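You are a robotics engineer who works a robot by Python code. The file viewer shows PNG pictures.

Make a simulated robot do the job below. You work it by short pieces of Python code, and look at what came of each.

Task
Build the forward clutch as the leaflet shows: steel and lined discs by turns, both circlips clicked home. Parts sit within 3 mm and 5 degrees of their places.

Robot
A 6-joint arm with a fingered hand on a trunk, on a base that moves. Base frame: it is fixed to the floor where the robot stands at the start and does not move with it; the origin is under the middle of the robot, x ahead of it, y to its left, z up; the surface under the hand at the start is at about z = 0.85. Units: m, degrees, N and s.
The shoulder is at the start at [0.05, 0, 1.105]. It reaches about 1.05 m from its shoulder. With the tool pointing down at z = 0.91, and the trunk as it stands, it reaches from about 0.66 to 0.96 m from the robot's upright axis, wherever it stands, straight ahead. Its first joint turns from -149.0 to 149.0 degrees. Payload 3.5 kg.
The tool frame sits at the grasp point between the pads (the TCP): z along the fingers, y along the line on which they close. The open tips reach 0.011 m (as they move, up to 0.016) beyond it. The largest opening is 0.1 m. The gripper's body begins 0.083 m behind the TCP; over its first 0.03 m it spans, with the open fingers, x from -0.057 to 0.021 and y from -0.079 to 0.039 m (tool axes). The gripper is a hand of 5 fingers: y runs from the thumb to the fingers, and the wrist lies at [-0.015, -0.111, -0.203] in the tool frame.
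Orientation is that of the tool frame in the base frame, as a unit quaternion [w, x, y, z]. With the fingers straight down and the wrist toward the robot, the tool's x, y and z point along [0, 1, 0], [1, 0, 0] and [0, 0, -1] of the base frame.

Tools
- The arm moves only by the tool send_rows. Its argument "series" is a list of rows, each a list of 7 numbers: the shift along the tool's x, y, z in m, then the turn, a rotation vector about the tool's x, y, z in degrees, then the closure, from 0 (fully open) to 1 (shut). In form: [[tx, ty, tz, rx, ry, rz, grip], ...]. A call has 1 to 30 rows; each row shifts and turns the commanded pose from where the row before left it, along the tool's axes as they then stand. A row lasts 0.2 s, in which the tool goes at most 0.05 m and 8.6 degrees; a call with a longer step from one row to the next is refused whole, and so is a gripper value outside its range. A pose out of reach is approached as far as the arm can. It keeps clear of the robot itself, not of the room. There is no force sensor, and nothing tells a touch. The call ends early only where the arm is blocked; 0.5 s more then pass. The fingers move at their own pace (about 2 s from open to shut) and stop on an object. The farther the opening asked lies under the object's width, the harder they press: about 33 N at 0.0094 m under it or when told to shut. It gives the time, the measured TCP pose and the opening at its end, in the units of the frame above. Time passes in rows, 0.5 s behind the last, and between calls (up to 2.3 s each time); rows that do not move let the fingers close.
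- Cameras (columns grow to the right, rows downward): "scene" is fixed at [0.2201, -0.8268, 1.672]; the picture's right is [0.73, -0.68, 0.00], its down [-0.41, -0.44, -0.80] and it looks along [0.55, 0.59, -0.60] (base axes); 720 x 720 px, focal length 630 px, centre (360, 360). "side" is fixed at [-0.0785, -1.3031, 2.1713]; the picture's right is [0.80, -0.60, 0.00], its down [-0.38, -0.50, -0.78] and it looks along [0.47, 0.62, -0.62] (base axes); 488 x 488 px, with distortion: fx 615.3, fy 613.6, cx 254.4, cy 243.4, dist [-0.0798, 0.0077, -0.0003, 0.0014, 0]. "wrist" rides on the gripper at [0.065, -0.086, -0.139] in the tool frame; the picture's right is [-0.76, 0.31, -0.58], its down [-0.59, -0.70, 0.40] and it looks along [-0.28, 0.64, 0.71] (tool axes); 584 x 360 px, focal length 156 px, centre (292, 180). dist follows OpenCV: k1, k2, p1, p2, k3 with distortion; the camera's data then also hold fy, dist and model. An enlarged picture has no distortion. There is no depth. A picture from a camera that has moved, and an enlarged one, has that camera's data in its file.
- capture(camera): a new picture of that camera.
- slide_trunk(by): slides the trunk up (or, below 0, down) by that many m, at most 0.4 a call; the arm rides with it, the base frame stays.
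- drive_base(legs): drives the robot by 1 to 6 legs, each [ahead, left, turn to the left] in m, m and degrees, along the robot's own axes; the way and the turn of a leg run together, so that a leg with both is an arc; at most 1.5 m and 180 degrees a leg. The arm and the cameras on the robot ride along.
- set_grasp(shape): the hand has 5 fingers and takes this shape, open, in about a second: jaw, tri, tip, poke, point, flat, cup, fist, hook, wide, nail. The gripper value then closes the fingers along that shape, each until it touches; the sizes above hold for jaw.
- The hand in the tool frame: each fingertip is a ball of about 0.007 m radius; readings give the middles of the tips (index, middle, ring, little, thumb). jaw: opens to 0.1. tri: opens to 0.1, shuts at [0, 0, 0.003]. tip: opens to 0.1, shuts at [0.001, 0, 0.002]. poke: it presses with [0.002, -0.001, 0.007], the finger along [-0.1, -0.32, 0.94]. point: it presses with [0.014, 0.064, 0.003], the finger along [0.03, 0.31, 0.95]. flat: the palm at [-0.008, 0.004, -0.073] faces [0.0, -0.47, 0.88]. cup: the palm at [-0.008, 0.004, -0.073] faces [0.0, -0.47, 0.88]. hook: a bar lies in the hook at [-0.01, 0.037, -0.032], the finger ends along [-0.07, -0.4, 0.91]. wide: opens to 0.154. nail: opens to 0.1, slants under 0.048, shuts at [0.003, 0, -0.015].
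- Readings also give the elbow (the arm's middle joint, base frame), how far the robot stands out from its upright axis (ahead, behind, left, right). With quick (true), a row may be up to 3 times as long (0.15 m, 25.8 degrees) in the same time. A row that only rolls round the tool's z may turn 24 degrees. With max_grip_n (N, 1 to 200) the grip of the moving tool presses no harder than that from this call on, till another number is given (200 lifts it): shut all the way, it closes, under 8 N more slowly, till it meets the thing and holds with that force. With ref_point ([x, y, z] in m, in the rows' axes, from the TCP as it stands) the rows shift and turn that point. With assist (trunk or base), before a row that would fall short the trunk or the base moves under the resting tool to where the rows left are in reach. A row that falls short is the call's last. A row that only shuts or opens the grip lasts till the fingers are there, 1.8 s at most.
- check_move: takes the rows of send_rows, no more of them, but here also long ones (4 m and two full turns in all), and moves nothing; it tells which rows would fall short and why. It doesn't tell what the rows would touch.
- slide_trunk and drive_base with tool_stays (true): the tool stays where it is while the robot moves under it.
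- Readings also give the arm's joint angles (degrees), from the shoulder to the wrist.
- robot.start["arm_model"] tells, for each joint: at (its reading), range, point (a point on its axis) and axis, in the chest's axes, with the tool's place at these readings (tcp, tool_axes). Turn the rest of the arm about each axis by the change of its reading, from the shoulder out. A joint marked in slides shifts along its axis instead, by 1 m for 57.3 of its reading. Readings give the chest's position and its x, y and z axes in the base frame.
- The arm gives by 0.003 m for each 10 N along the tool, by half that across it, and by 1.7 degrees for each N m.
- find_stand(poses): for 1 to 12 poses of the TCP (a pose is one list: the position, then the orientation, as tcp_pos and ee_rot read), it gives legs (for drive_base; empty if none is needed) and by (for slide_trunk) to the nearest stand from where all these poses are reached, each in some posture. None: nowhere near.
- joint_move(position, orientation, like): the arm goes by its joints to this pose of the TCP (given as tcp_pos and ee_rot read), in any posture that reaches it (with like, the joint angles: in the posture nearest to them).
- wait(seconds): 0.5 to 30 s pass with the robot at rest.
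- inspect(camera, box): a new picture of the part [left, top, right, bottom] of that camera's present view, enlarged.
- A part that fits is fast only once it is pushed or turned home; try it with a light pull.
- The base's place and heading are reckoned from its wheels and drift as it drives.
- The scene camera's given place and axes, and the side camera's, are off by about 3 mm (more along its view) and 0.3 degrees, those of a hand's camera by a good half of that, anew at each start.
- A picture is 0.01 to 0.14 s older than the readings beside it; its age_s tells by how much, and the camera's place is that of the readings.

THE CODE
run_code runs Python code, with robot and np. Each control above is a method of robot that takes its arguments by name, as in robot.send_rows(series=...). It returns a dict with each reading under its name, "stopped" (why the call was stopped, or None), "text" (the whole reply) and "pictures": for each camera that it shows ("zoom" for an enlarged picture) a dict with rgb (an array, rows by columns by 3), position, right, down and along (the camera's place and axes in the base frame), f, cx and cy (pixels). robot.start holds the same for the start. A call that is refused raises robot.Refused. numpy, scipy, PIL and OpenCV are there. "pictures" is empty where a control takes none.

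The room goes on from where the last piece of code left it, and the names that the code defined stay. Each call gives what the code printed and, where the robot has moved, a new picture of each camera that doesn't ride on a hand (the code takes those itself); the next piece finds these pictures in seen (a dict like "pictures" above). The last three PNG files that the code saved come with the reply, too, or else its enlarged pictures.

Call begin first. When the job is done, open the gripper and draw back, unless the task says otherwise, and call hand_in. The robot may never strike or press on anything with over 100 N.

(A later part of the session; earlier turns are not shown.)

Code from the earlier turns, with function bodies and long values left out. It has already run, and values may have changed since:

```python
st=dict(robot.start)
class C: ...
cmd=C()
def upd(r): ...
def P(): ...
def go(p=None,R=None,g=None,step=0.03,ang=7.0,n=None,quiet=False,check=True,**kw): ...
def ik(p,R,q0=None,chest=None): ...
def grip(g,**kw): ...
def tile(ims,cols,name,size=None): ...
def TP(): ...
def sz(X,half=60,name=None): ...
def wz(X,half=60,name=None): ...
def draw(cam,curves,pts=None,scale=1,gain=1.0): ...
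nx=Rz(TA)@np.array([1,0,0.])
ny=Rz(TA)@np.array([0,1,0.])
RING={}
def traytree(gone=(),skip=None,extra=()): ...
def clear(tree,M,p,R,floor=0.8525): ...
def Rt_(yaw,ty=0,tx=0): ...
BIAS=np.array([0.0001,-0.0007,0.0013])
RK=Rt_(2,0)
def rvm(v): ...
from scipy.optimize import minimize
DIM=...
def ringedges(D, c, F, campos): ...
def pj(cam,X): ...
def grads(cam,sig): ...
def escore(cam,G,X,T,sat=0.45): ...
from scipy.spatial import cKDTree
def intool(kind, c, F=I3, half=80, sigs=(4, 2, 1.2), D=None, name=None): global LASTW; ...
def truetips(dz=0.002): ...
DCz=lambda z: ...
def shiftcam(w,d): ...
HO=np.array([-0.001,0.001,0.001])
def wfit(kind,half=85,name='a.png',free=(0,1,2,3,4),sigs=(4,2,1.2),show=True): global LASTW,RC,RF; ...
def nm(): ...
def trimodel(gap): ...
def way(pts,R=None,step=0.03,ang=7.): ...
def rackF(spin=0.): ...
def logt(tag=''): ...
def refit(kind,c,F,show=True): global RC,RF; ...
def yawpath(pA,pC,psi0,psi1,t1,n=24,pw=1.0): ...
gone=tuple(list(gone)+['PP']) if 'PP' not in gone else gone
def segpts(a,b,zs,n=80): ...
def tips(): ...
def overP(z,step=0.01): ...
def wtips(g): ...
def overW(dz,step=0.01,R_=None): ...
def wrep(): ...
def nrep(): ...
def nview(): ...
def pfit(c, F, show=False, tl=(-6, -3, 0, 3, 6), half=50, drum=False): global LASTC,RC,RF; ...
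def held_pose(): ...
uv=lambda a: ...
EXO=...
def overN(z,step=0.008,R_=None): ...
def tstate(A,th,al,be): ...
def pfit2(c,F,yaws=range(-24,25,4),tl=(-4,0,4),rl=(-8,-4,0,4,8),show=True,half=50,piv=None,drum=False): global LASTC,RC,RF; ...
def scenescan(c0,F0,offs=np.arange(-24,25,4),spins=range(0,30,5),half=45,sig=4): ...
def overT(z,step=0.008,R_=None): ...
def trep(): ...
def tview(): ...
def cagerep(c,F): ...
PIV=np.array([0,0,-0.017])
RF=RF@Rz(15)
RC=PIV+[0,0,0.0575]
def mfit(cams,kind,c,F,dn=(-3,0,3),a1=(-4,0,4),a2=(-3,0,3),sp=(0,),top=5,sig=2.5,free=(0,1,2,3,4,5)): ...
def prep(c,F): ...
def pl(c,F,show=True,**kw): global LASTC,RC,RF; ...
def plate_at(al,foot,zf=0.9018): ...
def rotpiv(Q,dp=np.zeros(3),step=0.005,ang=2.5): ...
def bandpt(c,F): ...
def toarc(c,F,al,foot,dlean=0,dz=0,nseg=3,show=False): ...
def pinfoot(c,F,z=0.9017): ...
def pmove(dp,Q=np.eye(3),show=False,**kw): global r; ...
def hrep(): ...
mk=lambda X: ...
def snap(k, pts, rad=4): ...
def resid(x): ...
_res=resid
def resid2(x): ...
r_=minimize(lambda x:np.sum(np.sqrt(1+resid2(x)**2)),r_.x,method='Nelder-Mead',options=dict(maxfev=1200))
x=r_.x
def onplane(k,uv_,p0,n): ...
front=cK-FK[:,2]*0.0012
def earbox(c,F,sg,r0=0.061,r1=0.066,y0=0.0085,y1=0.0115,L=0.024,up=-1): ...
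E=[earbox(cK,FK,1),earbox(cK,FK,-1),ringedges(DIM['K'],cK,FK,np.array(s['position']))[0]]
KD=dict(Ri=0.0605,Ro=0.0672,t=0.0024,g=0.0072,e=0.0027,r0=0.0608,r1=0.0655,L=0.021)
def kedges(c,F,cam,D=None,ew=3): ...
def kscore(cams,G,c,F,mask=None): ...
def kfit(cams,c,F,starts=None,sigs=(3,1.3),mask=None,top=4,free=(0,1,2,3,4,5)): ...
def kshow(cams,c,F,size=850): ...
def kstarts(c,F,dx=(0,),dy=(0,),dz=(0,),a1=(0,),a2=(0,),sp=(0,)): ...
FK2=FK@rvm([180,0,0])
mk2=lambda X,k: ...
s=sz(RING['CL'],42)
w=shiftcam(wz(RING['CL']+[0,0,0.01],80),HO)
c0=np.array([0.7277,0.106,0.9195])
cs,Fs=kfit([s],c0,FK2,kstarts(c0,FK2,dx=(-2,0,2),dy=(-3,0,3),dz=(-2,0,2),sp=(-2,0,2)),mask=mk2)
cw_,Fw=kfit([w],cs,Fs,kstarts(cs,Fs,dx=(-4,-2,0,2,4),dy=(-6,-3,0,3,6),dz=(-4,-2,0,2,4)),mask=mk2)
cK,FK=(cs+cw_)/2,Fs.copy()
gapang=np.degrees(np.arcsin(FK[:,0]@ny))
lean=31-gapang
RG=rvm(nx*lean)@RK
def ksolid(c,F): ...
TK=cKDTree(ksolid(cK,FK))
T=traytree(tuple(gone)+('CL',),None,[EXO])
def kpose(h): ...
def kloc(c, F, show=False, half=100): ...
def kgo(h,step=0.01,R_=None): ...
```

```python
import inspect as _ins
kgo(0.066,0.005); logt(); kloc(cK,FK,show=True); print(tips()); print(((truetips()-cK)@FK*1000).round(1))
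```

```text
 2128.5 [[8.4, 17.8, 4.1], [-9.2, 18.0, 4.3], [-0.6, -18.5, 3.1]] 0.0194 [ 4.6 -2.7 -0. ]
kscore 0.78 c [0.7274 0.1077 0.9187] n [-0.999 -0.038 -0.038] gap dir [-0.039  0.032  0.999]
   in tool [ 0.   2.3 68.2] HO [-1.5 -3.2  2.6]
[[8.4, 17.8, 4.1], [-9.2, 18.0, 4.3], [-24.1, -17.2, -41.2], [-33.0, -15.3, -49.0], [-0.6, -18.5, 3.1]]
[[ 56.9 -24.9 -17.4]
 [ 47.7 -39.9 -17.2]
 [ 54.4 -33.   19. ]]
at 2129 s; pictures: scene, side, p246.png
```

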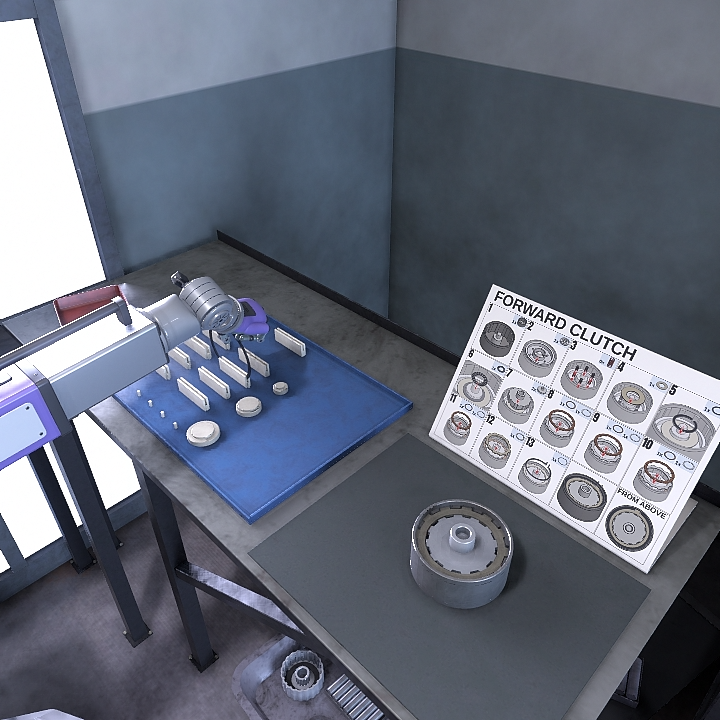

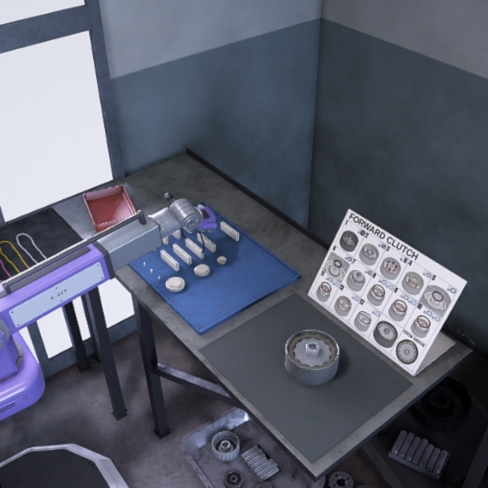

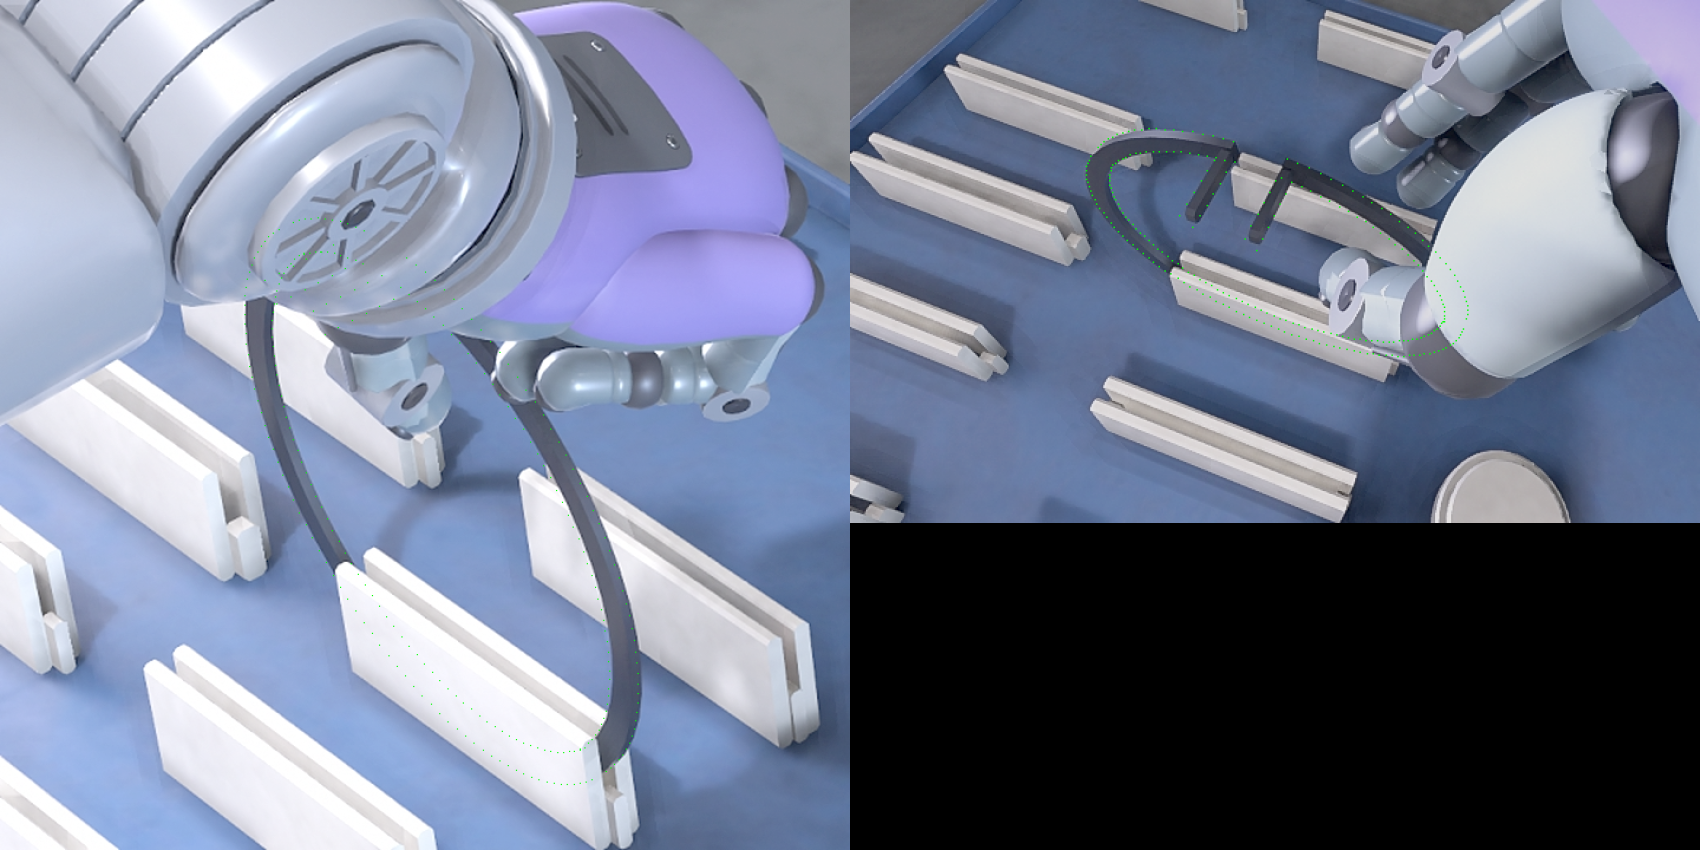

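```python
kgo(0.051,0.004); logt(); kloc(cK,FK,show=False); T=(truetips()-cK)@FK*1000; print(T.round(1),np.hypot(T[:,0],T[:,1]).round(1))
p,R=TP(); print('ring n in tool',(R.T@FK[:,2]).round(3))
kshow([sz(cK+[0,0,0.02],45),shiftcam(wz(cK-HO+[0,-0.02,0.04],70),HO)],cK,FK)
```

```text
2129.9 [[8.4, 17.8, 4.1], [-9.2, 18.0, 4.3], [-0.6, -18.5, 3.1]] 0.0194 [ 3.8 -1.6  0.7]
kscore 0.74 c [0.7253 0.106  0.9211] n [-0.999 -0.038 -0.038] gap dir [-0.039  0.032  0.999]
   in tool [-1.   1.1 49.8] HO [-0.4 -2.3  1.6]
[[ 41.7 -14.5 -18.1]
 [ 32.4 -29.5 -18. ]
 [ 39.1 -22.6  18.3]] [44.1 43.8 45.2]
ring n in tool [-0.021 -0.999  0.028]
at 2130 s; pictures: scene, side, p247.png
```

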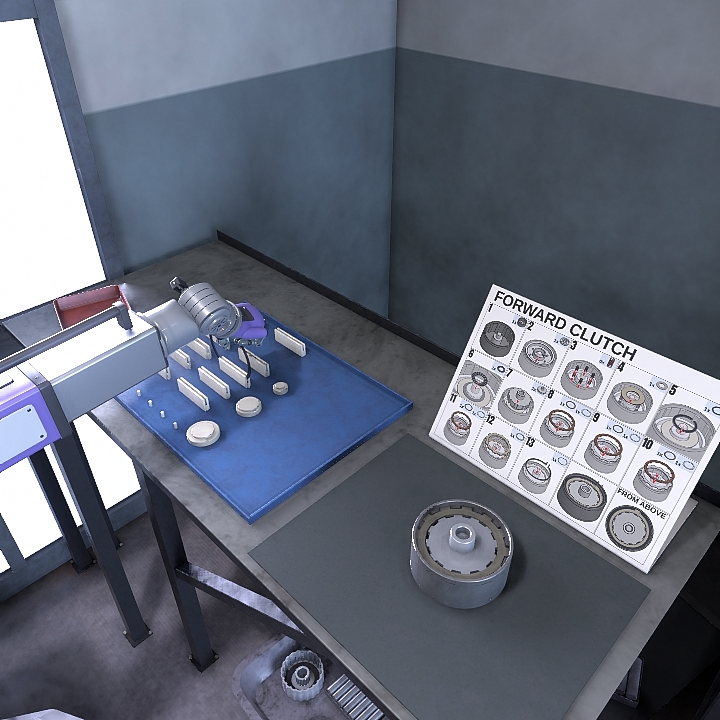

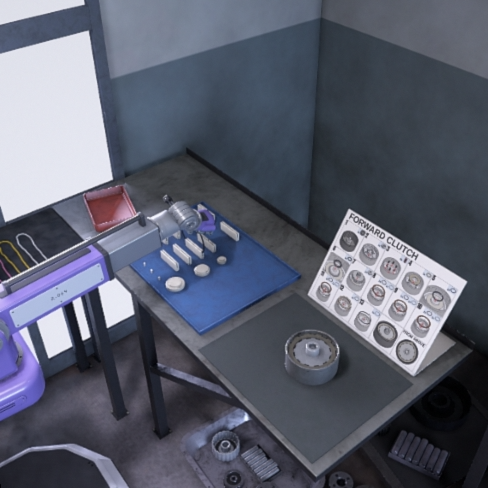

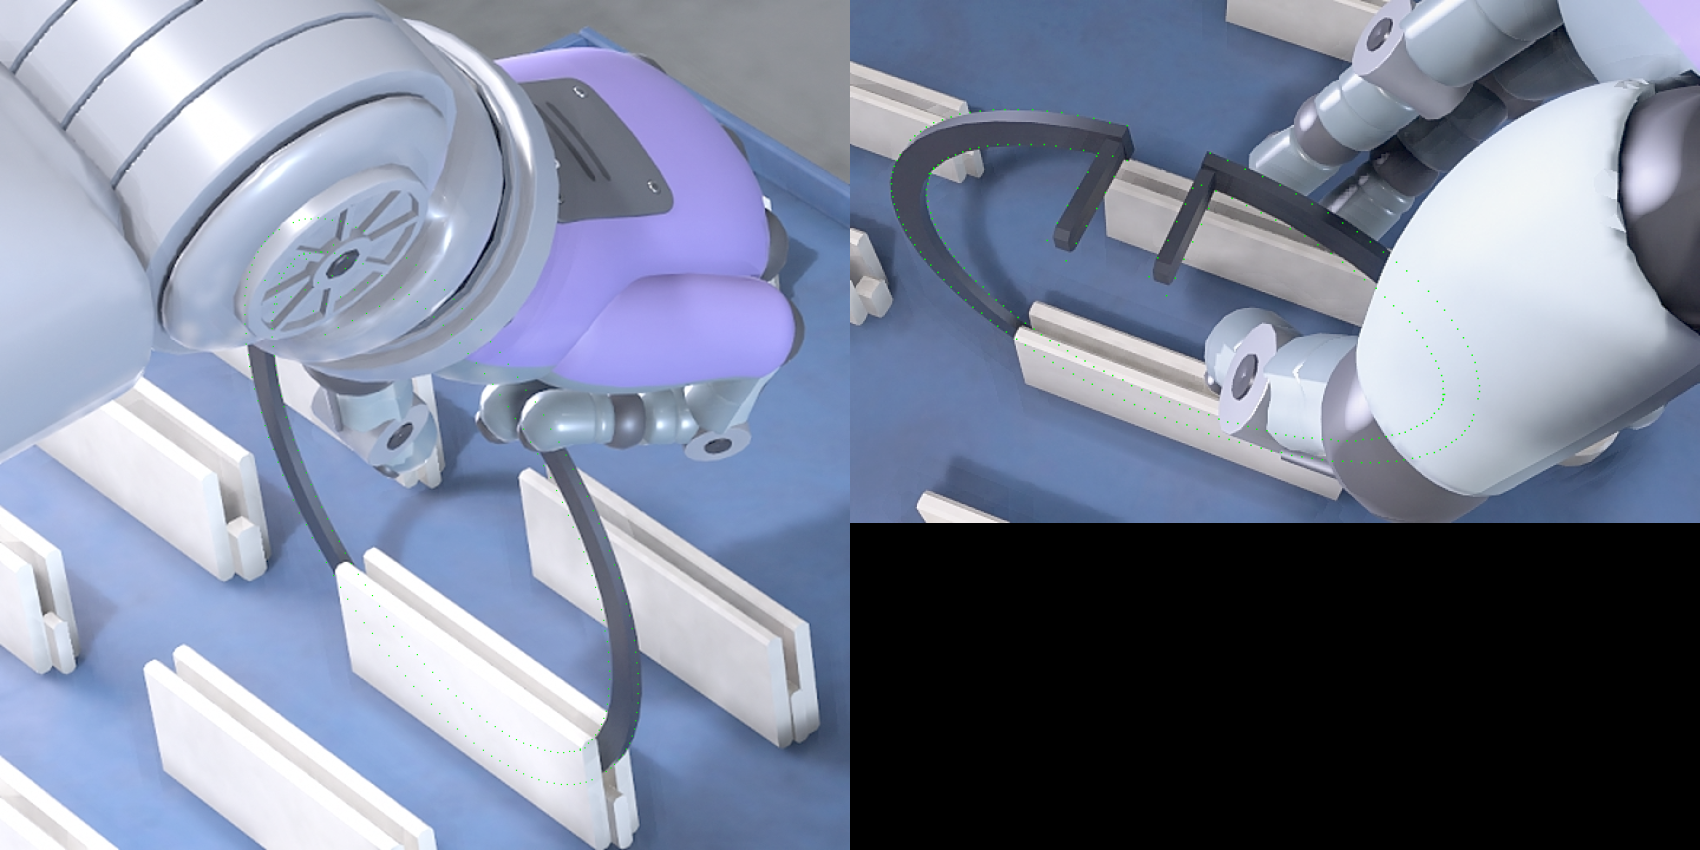

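```python
grip(0.90,max_grip_n=8); logt(); grip(0.99,max_grip_n=8); logt(); upd(robot.wait(seconds=0.8)); logt(); print(tips())
cams=[sz(cK+[0,0,0.02],45),shiftcam(wz(cK-HO,100),HO)]
c,F=kfit(cams,cK,FK,mask=mk2); p,R=TP(); print('in tool',(R.T@(c-p-HO)*1000).round(1),(R.T@F).round(3))
kshow([cams[0],shiftcam(wz(cK-HO+[0,-0.02,0.04],70),HO)],c,F)
```

```text
2131.5 [[8.0, 8.1, 1.6], [-8.9, 8.0, 2.6], [0.5, -3.6, 0.1]] 0.0094 [ 3.7 -1.6  0.9]
 2132.4 [[9.1, 10.7, 3.4], [-9.3, 3.7, 4.3], [0.5, -5.2, 2.2]] 0.0001 [ 3.7 -1.6  0.9]
 2133.2 [[8.2, 5.6, 2.4], [-8.9, 2.8, 3.4], [0.6, -2.8, 1.8]] 0.0001 [ 3.7 -1.6  0.9]
[[8.2, 5.6, 2.4], [-8.9, 2.8, 3.4], [-23.2, -17.8, -42.7], [-33.2, -16.7, -51.1], [0.6, -2.8, 1.8]]
kscore 0.72 c [0.7266 0.1065 0.9193] n [-0.999 -0.035 -0.021] gap dir [-0.022  0.036  0.999]
in tool [-1.9  1.3 50.4] [[ 0.519  0.855 -0.011]
 [-0.018 -0.002 -1.   ]
 [-0.854  0.519  0.015]]
at 2133 s; pictures: scene, side, p248.png
```

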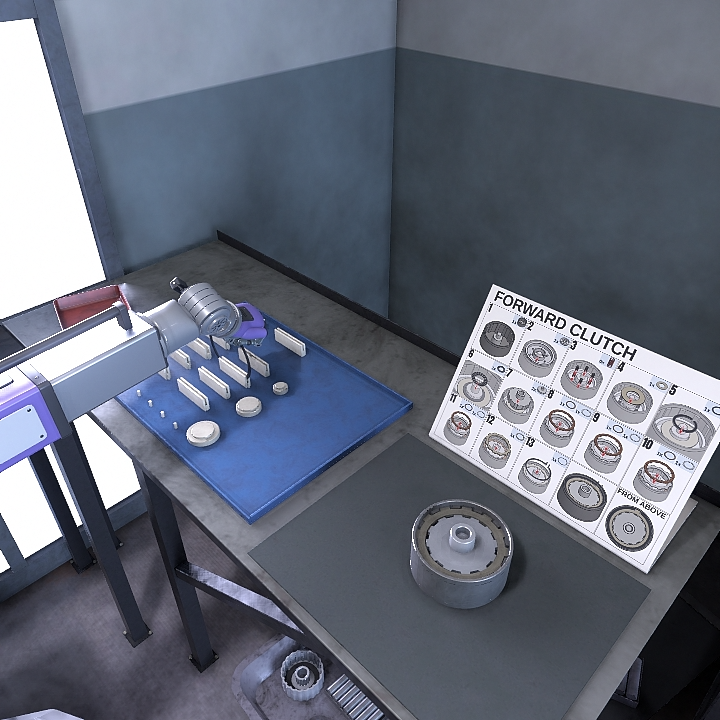

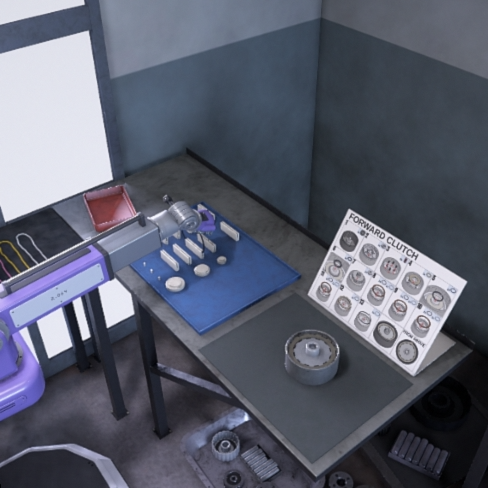

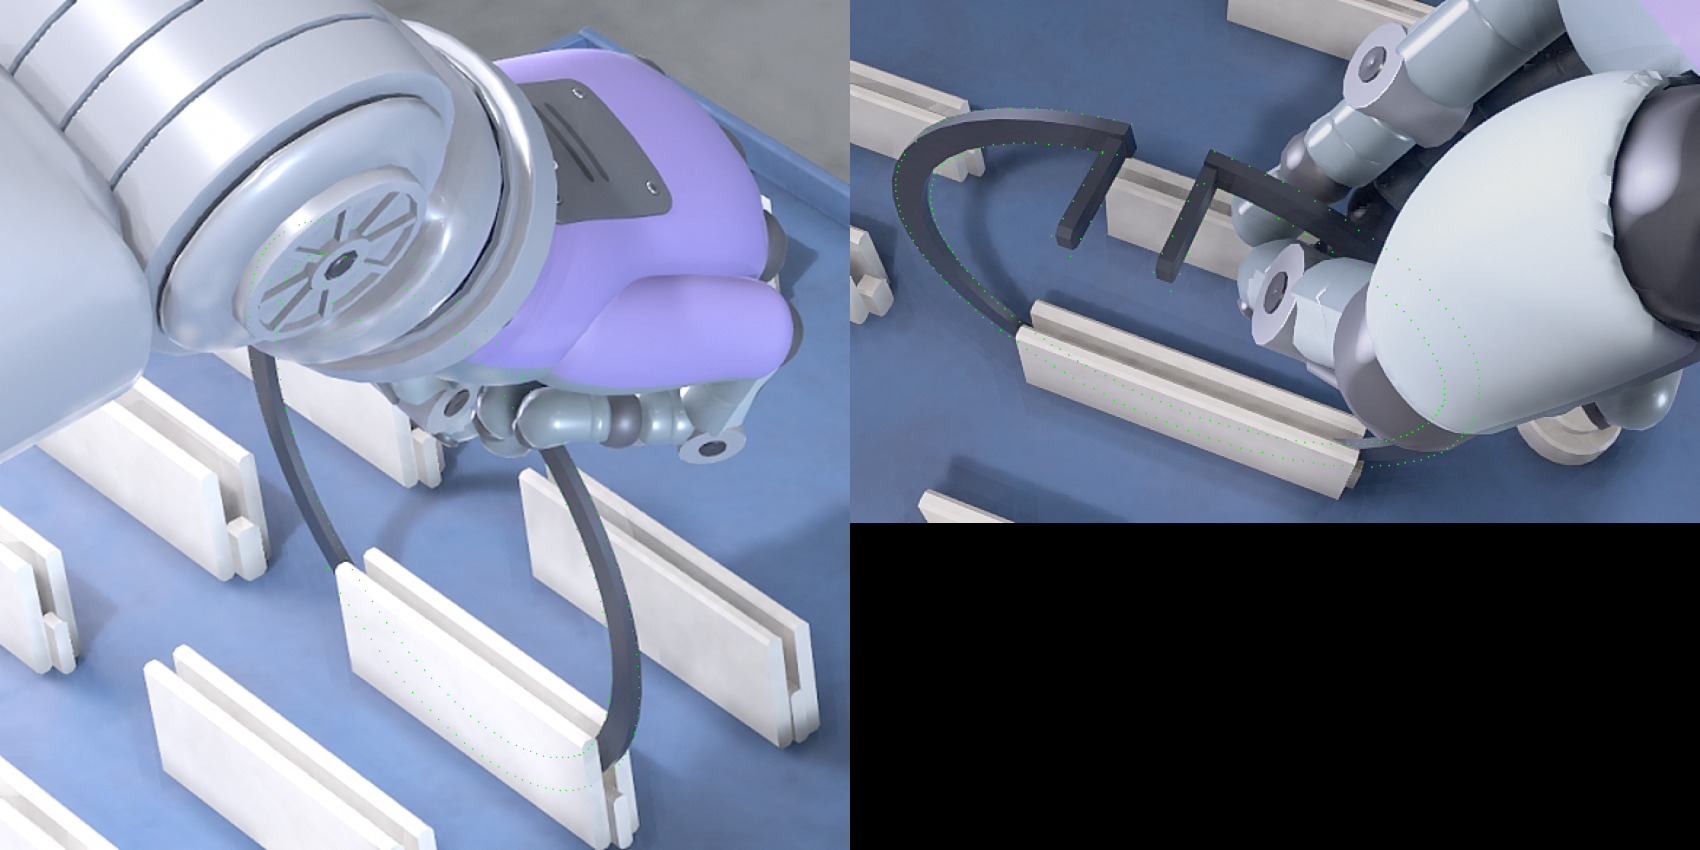

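```python
def kheld(c,F,show=True,mask=None,half=100,szh=50,**kw):
    global RC,RF,LASTC
    cams=[sz(c,szh),shiftcam(wz(c-HO,half),HO)]; LASTC=cams
    c,F=kfit(cams,c,F,starts=kstarts(c,F,**kw),mask=mask); p,R=TP(); RC=R.T@(c-p-HO); RF=R.T@F
    g=RF[:,0]; print('  in tool c',(RC*1000).round(1),'n',RF[:,2].round(3),'gap angle from cage %.1f'%np.degrees(np.arctan2(-(PIV-RC)@RF[:,1],(PIV-RC)@RF[:,0])),'tips',np.array(tips())[[0,1,4]].tolist())
    if show: kshow(cams,c,F)
    return c,F
def arcmove(c,axis,deg,dp=np.zeros(3),n=4):
    p0,R0=cmd.p.copy(),cmd.R.copy(); cc=c-(P()+HO-cmd.p); pts=[]
    for s_ in np.linspace(0,1,n+1)[1:]:
        Q=rvm(axis*deg*s_); pts.append((cc+Q@(p0-cc)+dp*s_,Q@R0))
    way(pts,step=0.004,ang=2.5); return rvm(axis*deg)
p,R=TP(); go(cmd.p-R[:,2]*0.003+[0,0,0.003],step=0.002,quiet=True); logt()
ax=np.cross(R[:,2],[0,0,-1.]); ax/=np.linalg.norm(ax); print(ax)
c,F=kheld(c,F,mask=mk2,dx=(0,2,4),dy=(-2,0,2),sp=(-2,0,2))
```

```text
 2134.4 [[8.1, 5.0, 2.5], [-8.9, 2.8, 3.4], [-0.1, -3.0, 2.1]] 0.0001 [ 3.1 -1.9 -0.5]
[-0.9996 -0.0275 -0.    ]
kscore 0.74 c [0.7285 0.1038 0.9175] n [-0.999 -0.041 -0.014] gap dir [-0.017  0.075  0.997]
  in tool c [-5.9  3.4 55.7] n [-0.013 -1.     0.005] gap angle from cage 28.7 tips [[8.1, 5.0, 2.5], [-8.9, 2.8, 3.4], [-0.1, -3.0, 2.1]]
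at 2134 s; pictures: scene, side, p249.png
```

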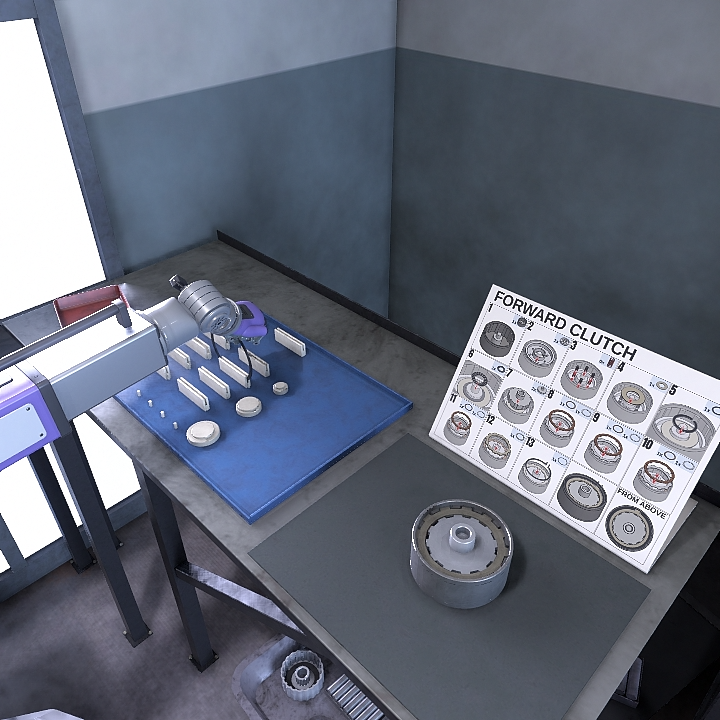

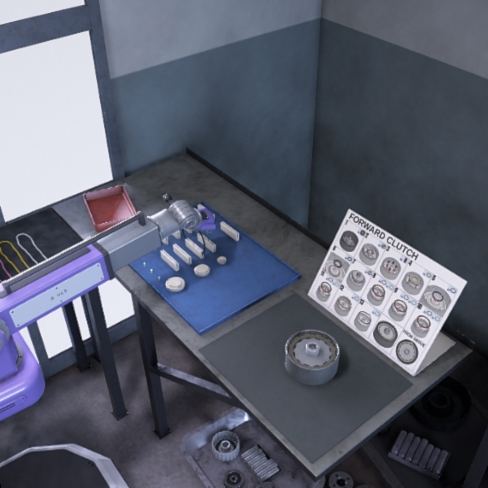

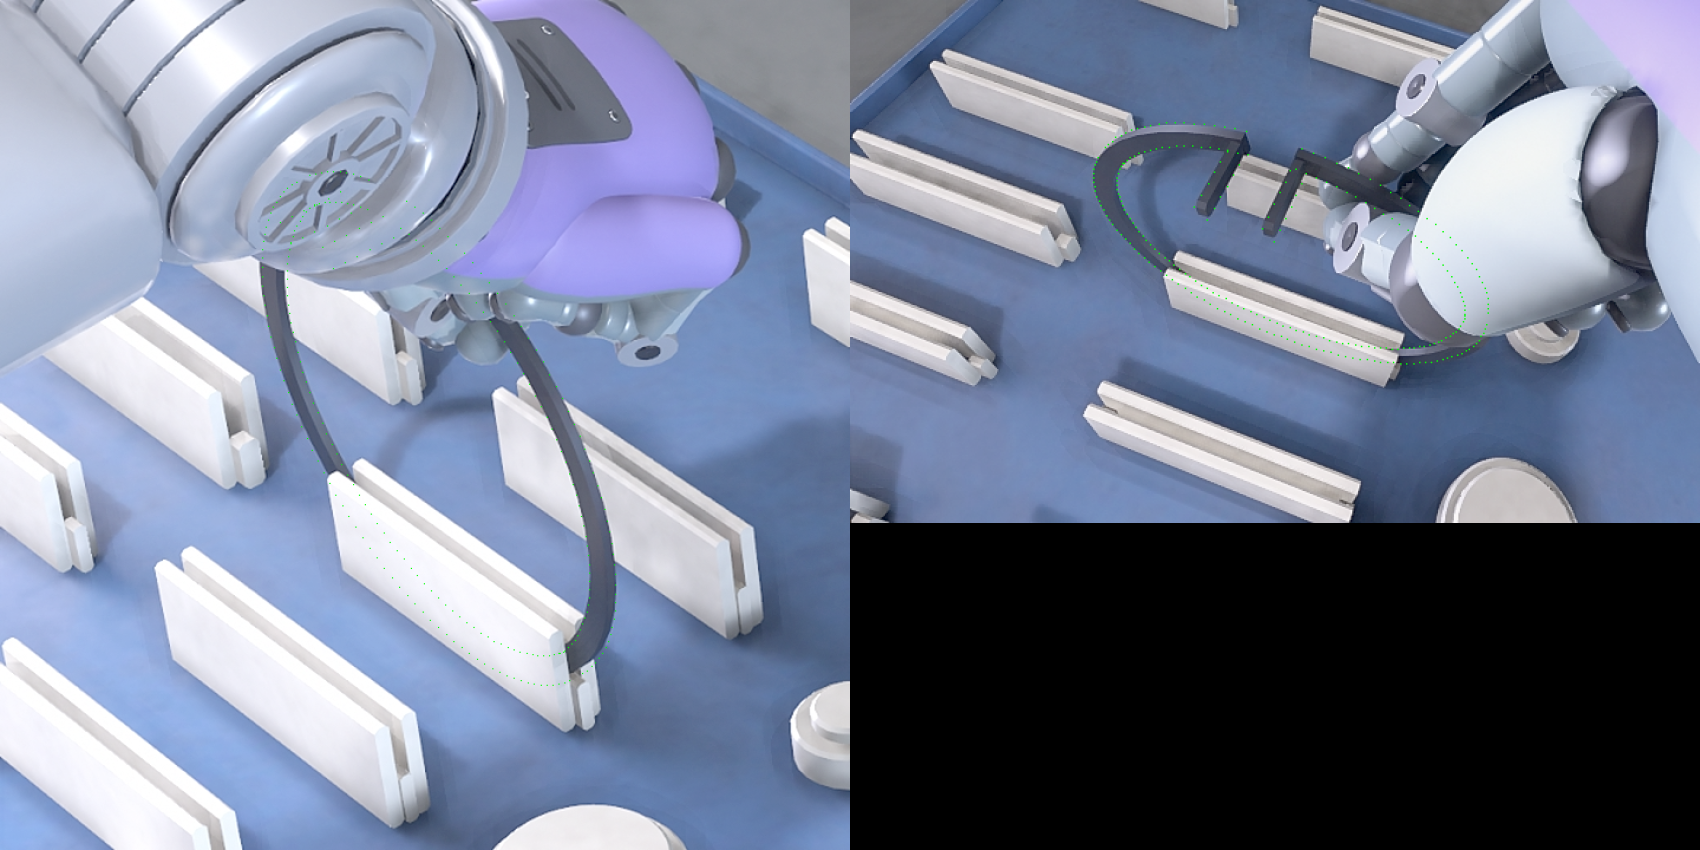

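```python
c=cK+[0,0,0.001]
go(cmd.p+[0,0,0.003],step=0.002,quiet=True)
Q=arcmove(c,ax,12,np.array([0,0,0.003])); logt(); p,R=TP(); print(R[:,2])
c,F=kheld(c+[0,0,0.005],Q@F,mask=mk2,dx=(-3,0,3),dy=(-3,0,3),sp=(-12,-8,-4,0,4,8))
```

```text
2137.3 [[8.1, 5.0, 2.5], [-7.9, 3.1, 4.0], [1.0, -2.8, 1.4]] 0.0001 [ 4.4 -2.4  0.5]
[-0.0072  0.2911 -0.9567]
kscore 0.55 c [0.7274 0.1034 0.9269] n [-0.998 -0.057  0.017] gap dir [-0.001  0.307  0.952]
  in tool c [-5.5  1.7 54. ] n [-0.018 -1.    -0.026] gap angle from cage 30.3 tips [[8.1, 5.0, 2.5], [-7.9, 3.1, 4.0], [1.0, -2.8, 1.4]]
at 2137 s; pictures: scene, side, p250.png
```

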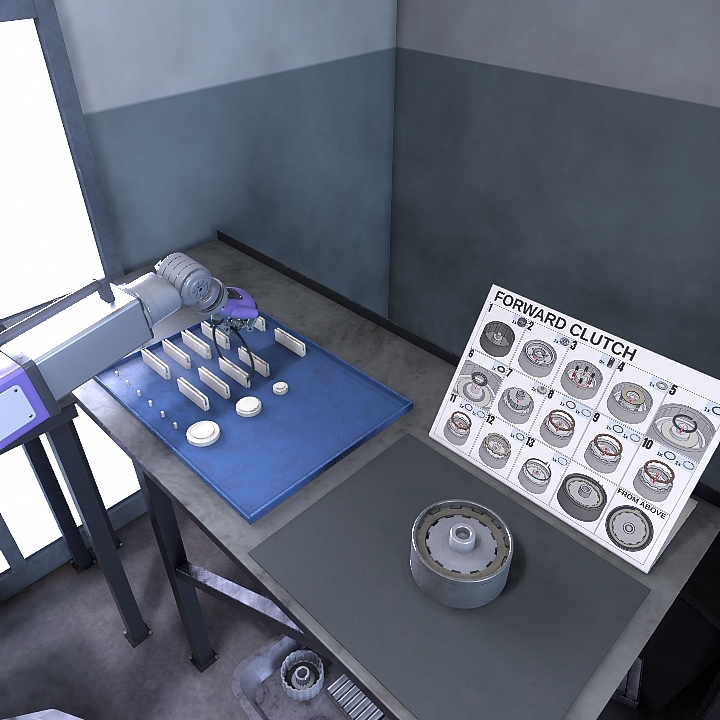

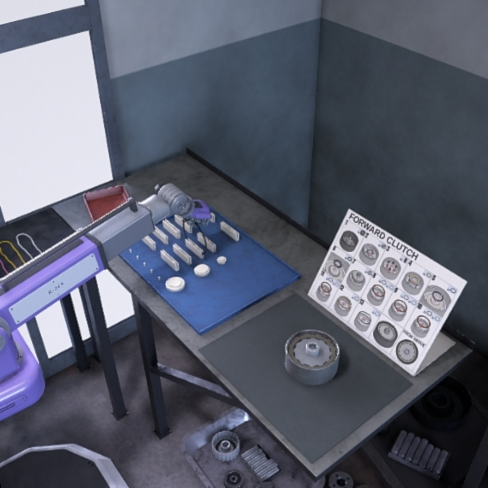

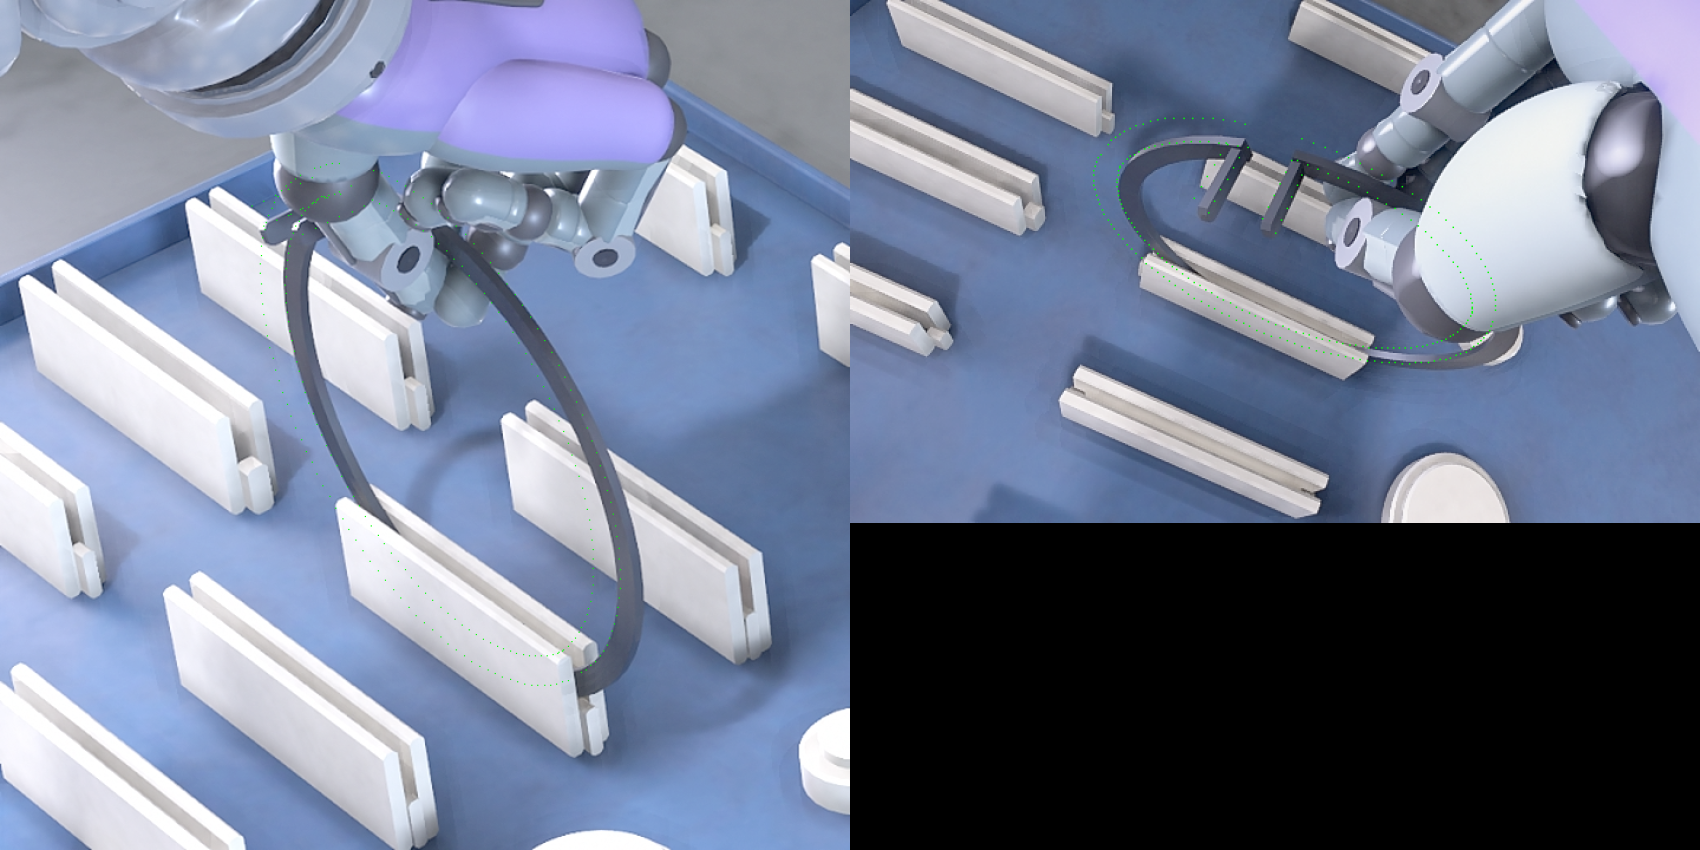

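```python
Q=arcmove(cK+[0,0,0.006],ax,16.5,np.array([0,0,0.002])); logt(); p,R=TP(); print(R[:,2])
c0=p+HO+R@np.array([-0.002,0.001,0.057]); F0=R@RF
c,F=kheld(c0,F0,mask=mk2,dx=(-6,-3,0,3,6),dy=(-6,-3,0,3,6),sp=(-12,-8,-4,0,4,8),a1=(-3,0,3))
```

```text
2139.3 [[8.1, 5.0, 2.5], [-7.9, 3.1, 4.0], [1.0, -2.8, 1.4]] 0.0001 [ 4.7 -2.1 -0.1]
[ 0.0001  0.008  -1.    ]
kscore 0.79 c [0.7279 0.1036 0.9296] n [-0.999 -0.045 -0.012] gap dir [-0.035  0.556  0.83 ]
  in tool c [-6.   2.  54.2] n [-0.014 -1.     0.012] gap angle from cage 29.5 tips [[8.1, 5.0, 2.5], [-7.9, 3.1, 4.0], [1.0, -2.8, 1.4]]
at 2139 s; pictures: scene, side, p251.png
```

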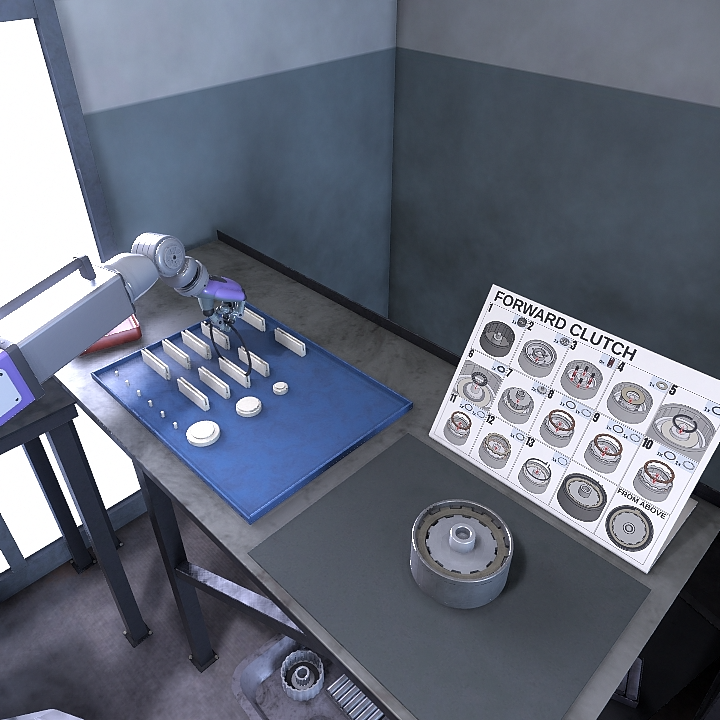

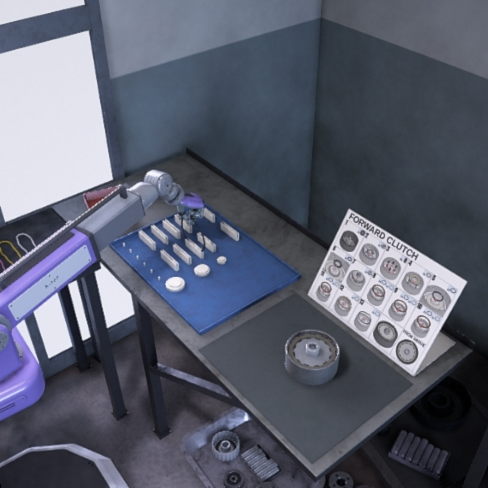

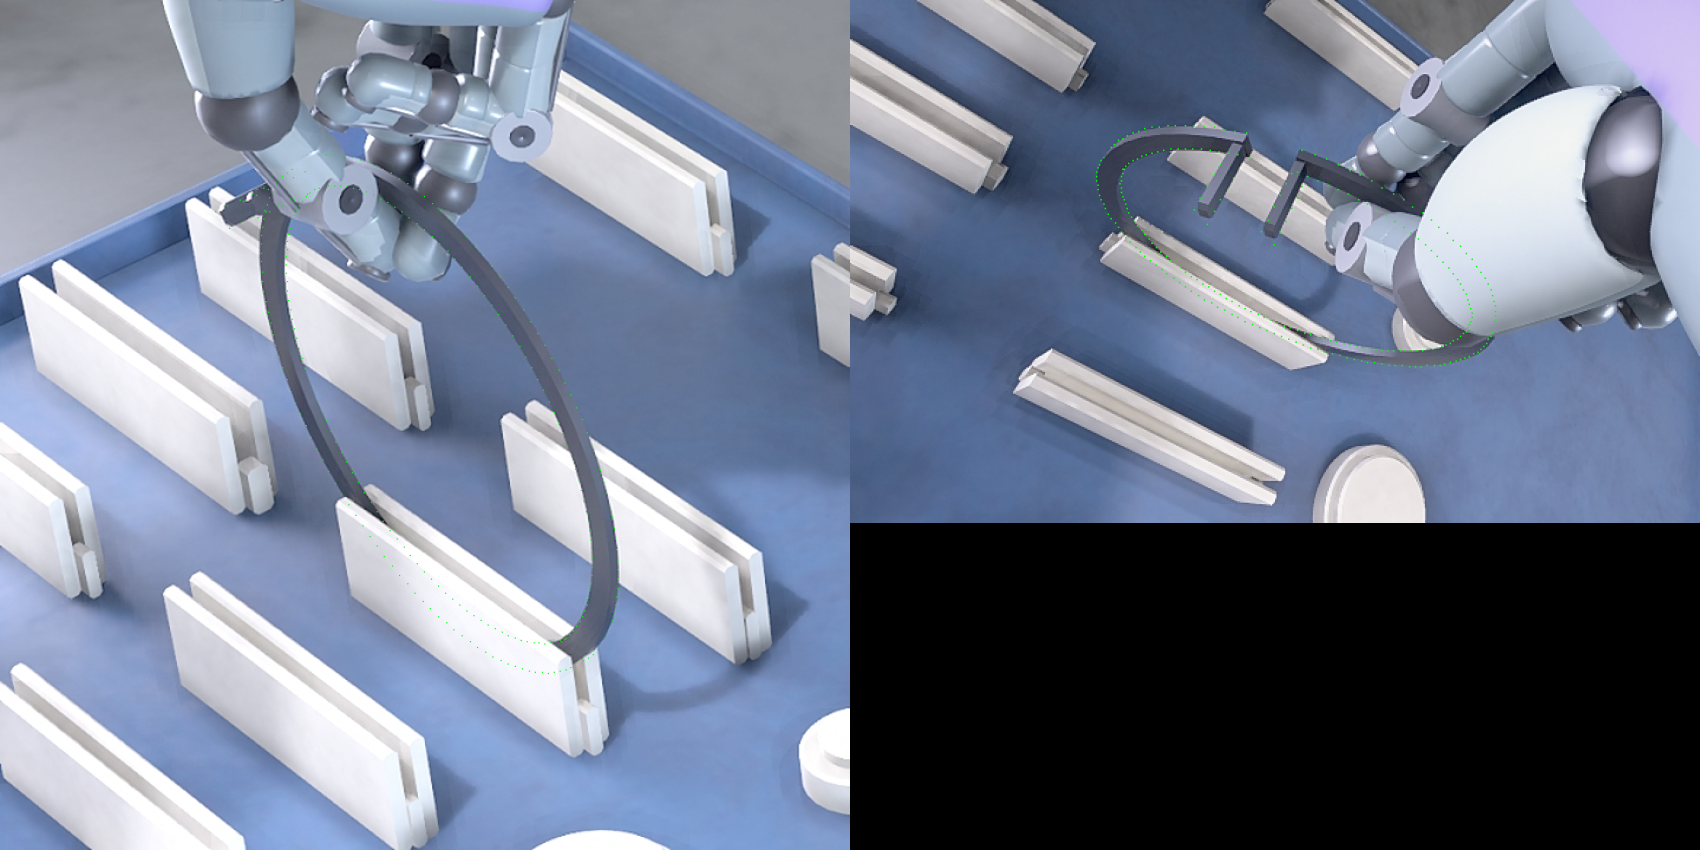

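```python
go(cmd.p+[0,0,0.05],step=0.004,quiet=True); logt(); upd(robot.wait(seconds=1.0)); logt()
c,F=kheld(*held_pose(),dx=(-3,0,3),dy=(-3,0,3),sp=(-4,0,4),a1=(-4,0,4),a2=(-3,0,3))
print(st['joint_angles'] if 'joint_angles' in st else st.keys())
```

```text
2142.3 [[8.1, 5.0, 2.5], [-10.6, 3.4, 3.8], [1.0, -2.8, 1.4]] 0.0001 [ 4.8 -3.7 -1.7]
 2143.3 [[8.1, 5.0, 2.5], [-10.6, 3.4, 3.8], [1.0, -2.8, 1.4]] 0.0001 [ 4.9 -3.7 -1.7]
kscore 0.80 c [0.7277 0.1051 0.9786] n [-0.994 -0.107 -0.006] gap dir [-0.062  0.522  0.851]
  in tool c [-3.7  1.9 54.4] n [-0.076 -0.997  0.005] gap angle from cage 29.1 tips [[8.1, 5.0, 2.5], [-10.6, 3.4, 3.8], [1.0, -2.8, 1.4]]
dict_keys(['stopped', 'text', 't', 'tcp_pos', 'ee_rot', 'finger_gap', 'shape', 'fingertips', 'joint angles', 'elbow', 'trunk travel left (down, up)', 'robot x, y, heading', 'stands out', 'chest position', 'chest axes', 'pictures', 'arm_model', "joints allow a turn about the tool's z of"])
at 2143 s; pictures: scene, side, p252.png
```

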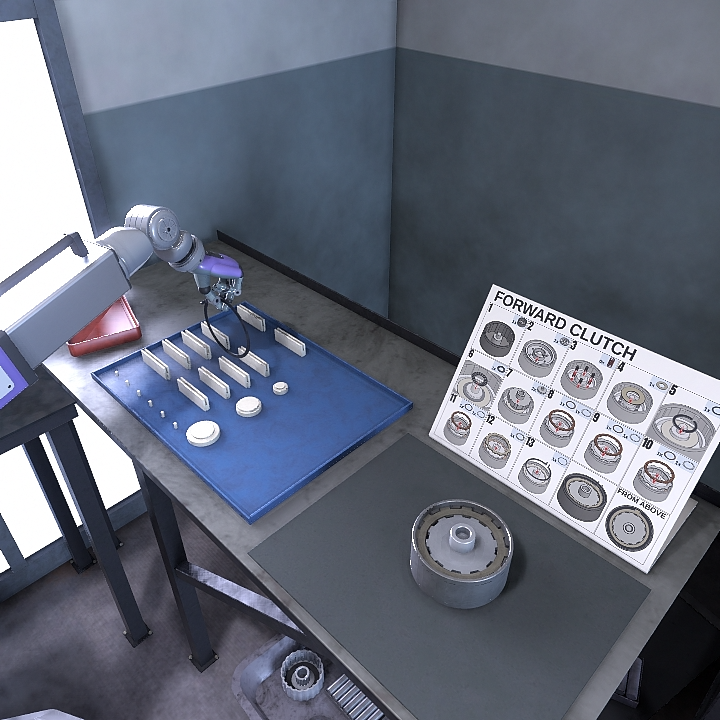

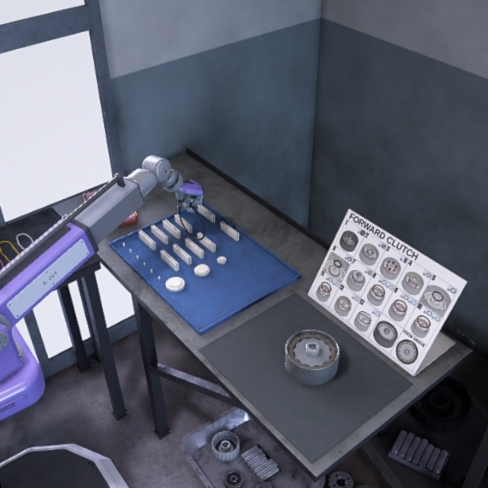

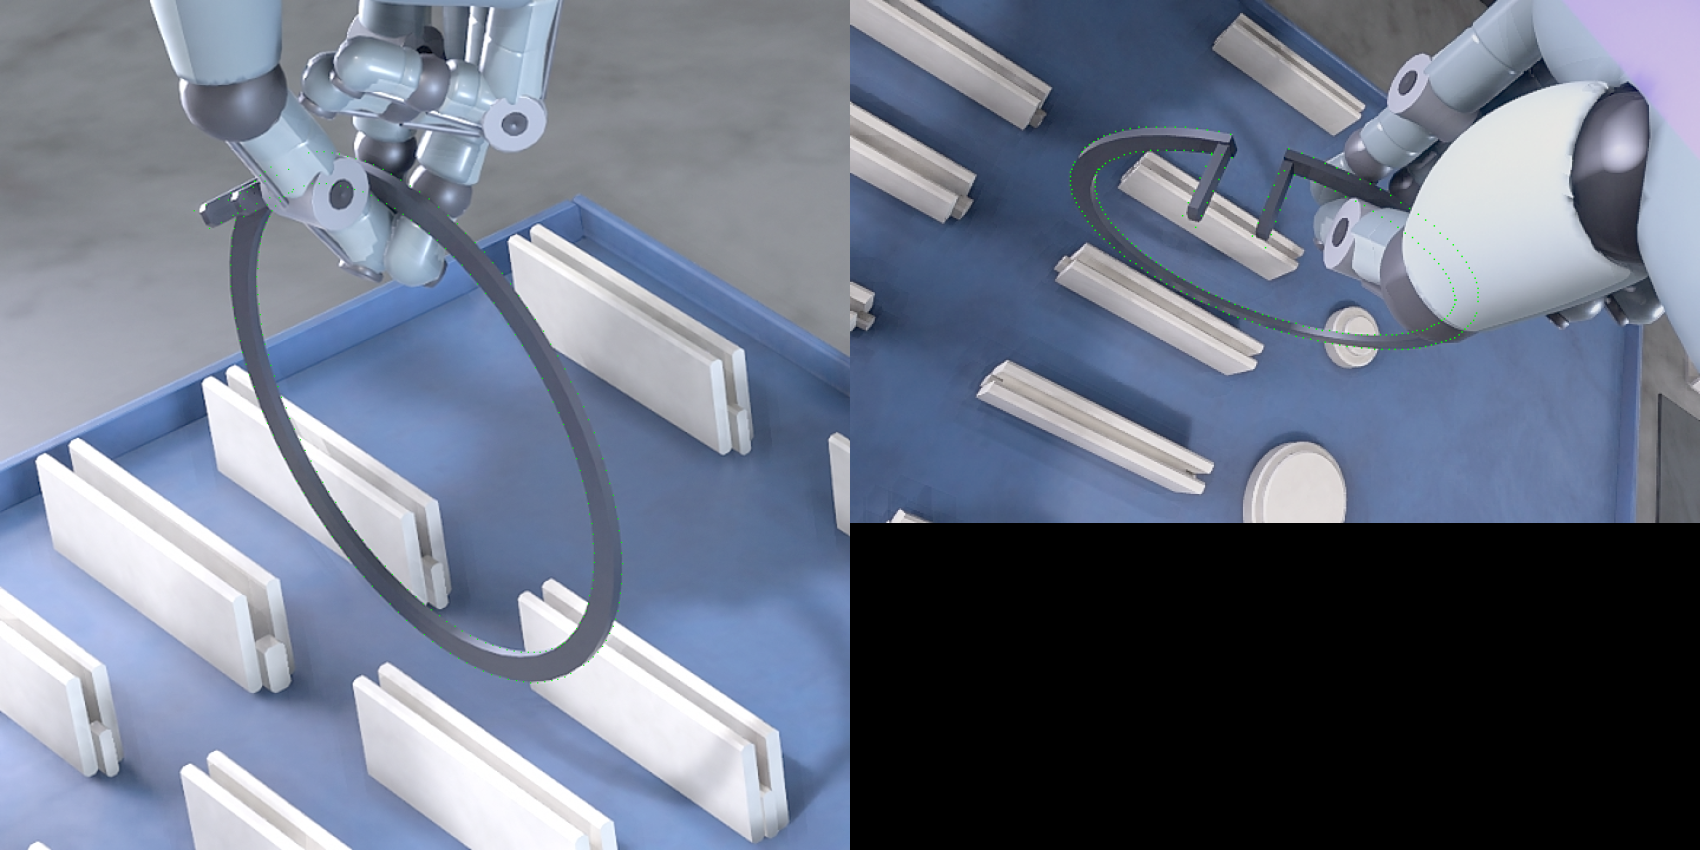

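```python
psi=-28.; dD=uv(psi); sD=uv(psi+90)
print(BIAS)
RKD=Rt_(psi-2,0,0); print(RKD.round(3))
pT=DCz(1.056)-dD*0.052
for pp in (pT,DCz(0.93)+dD*0.064): print(ik(pp,RKD))
```

```text
[0. 0. 0.]
[[ 0.5    0.866  0.   ]
 [ 0.866 -0.5    0.   ]
 [ 0.     0.    -1.   ]]
(array([ 32.006 , 102.837 ,   0.    ,  12.1915,   1.3757, -65.8169,  -2.2624]), array([114.994 ,  35.163 ,   6.8085, 162.6243,  49.1831, 169.7376]), np.float64(3.0980518842703633e-30))
(array([ 31.4067,  92.0297,   0.    ,  17.865 ,   1.0923, -54.9994,  -1.8465]), array([115.5933,  45.9703,   1.135 , 162.9077,  60.0006, 170.1535]), np.float64(8.675779676668405e-30))
at 2143 s; pictures: none, as the robot has not moved
```

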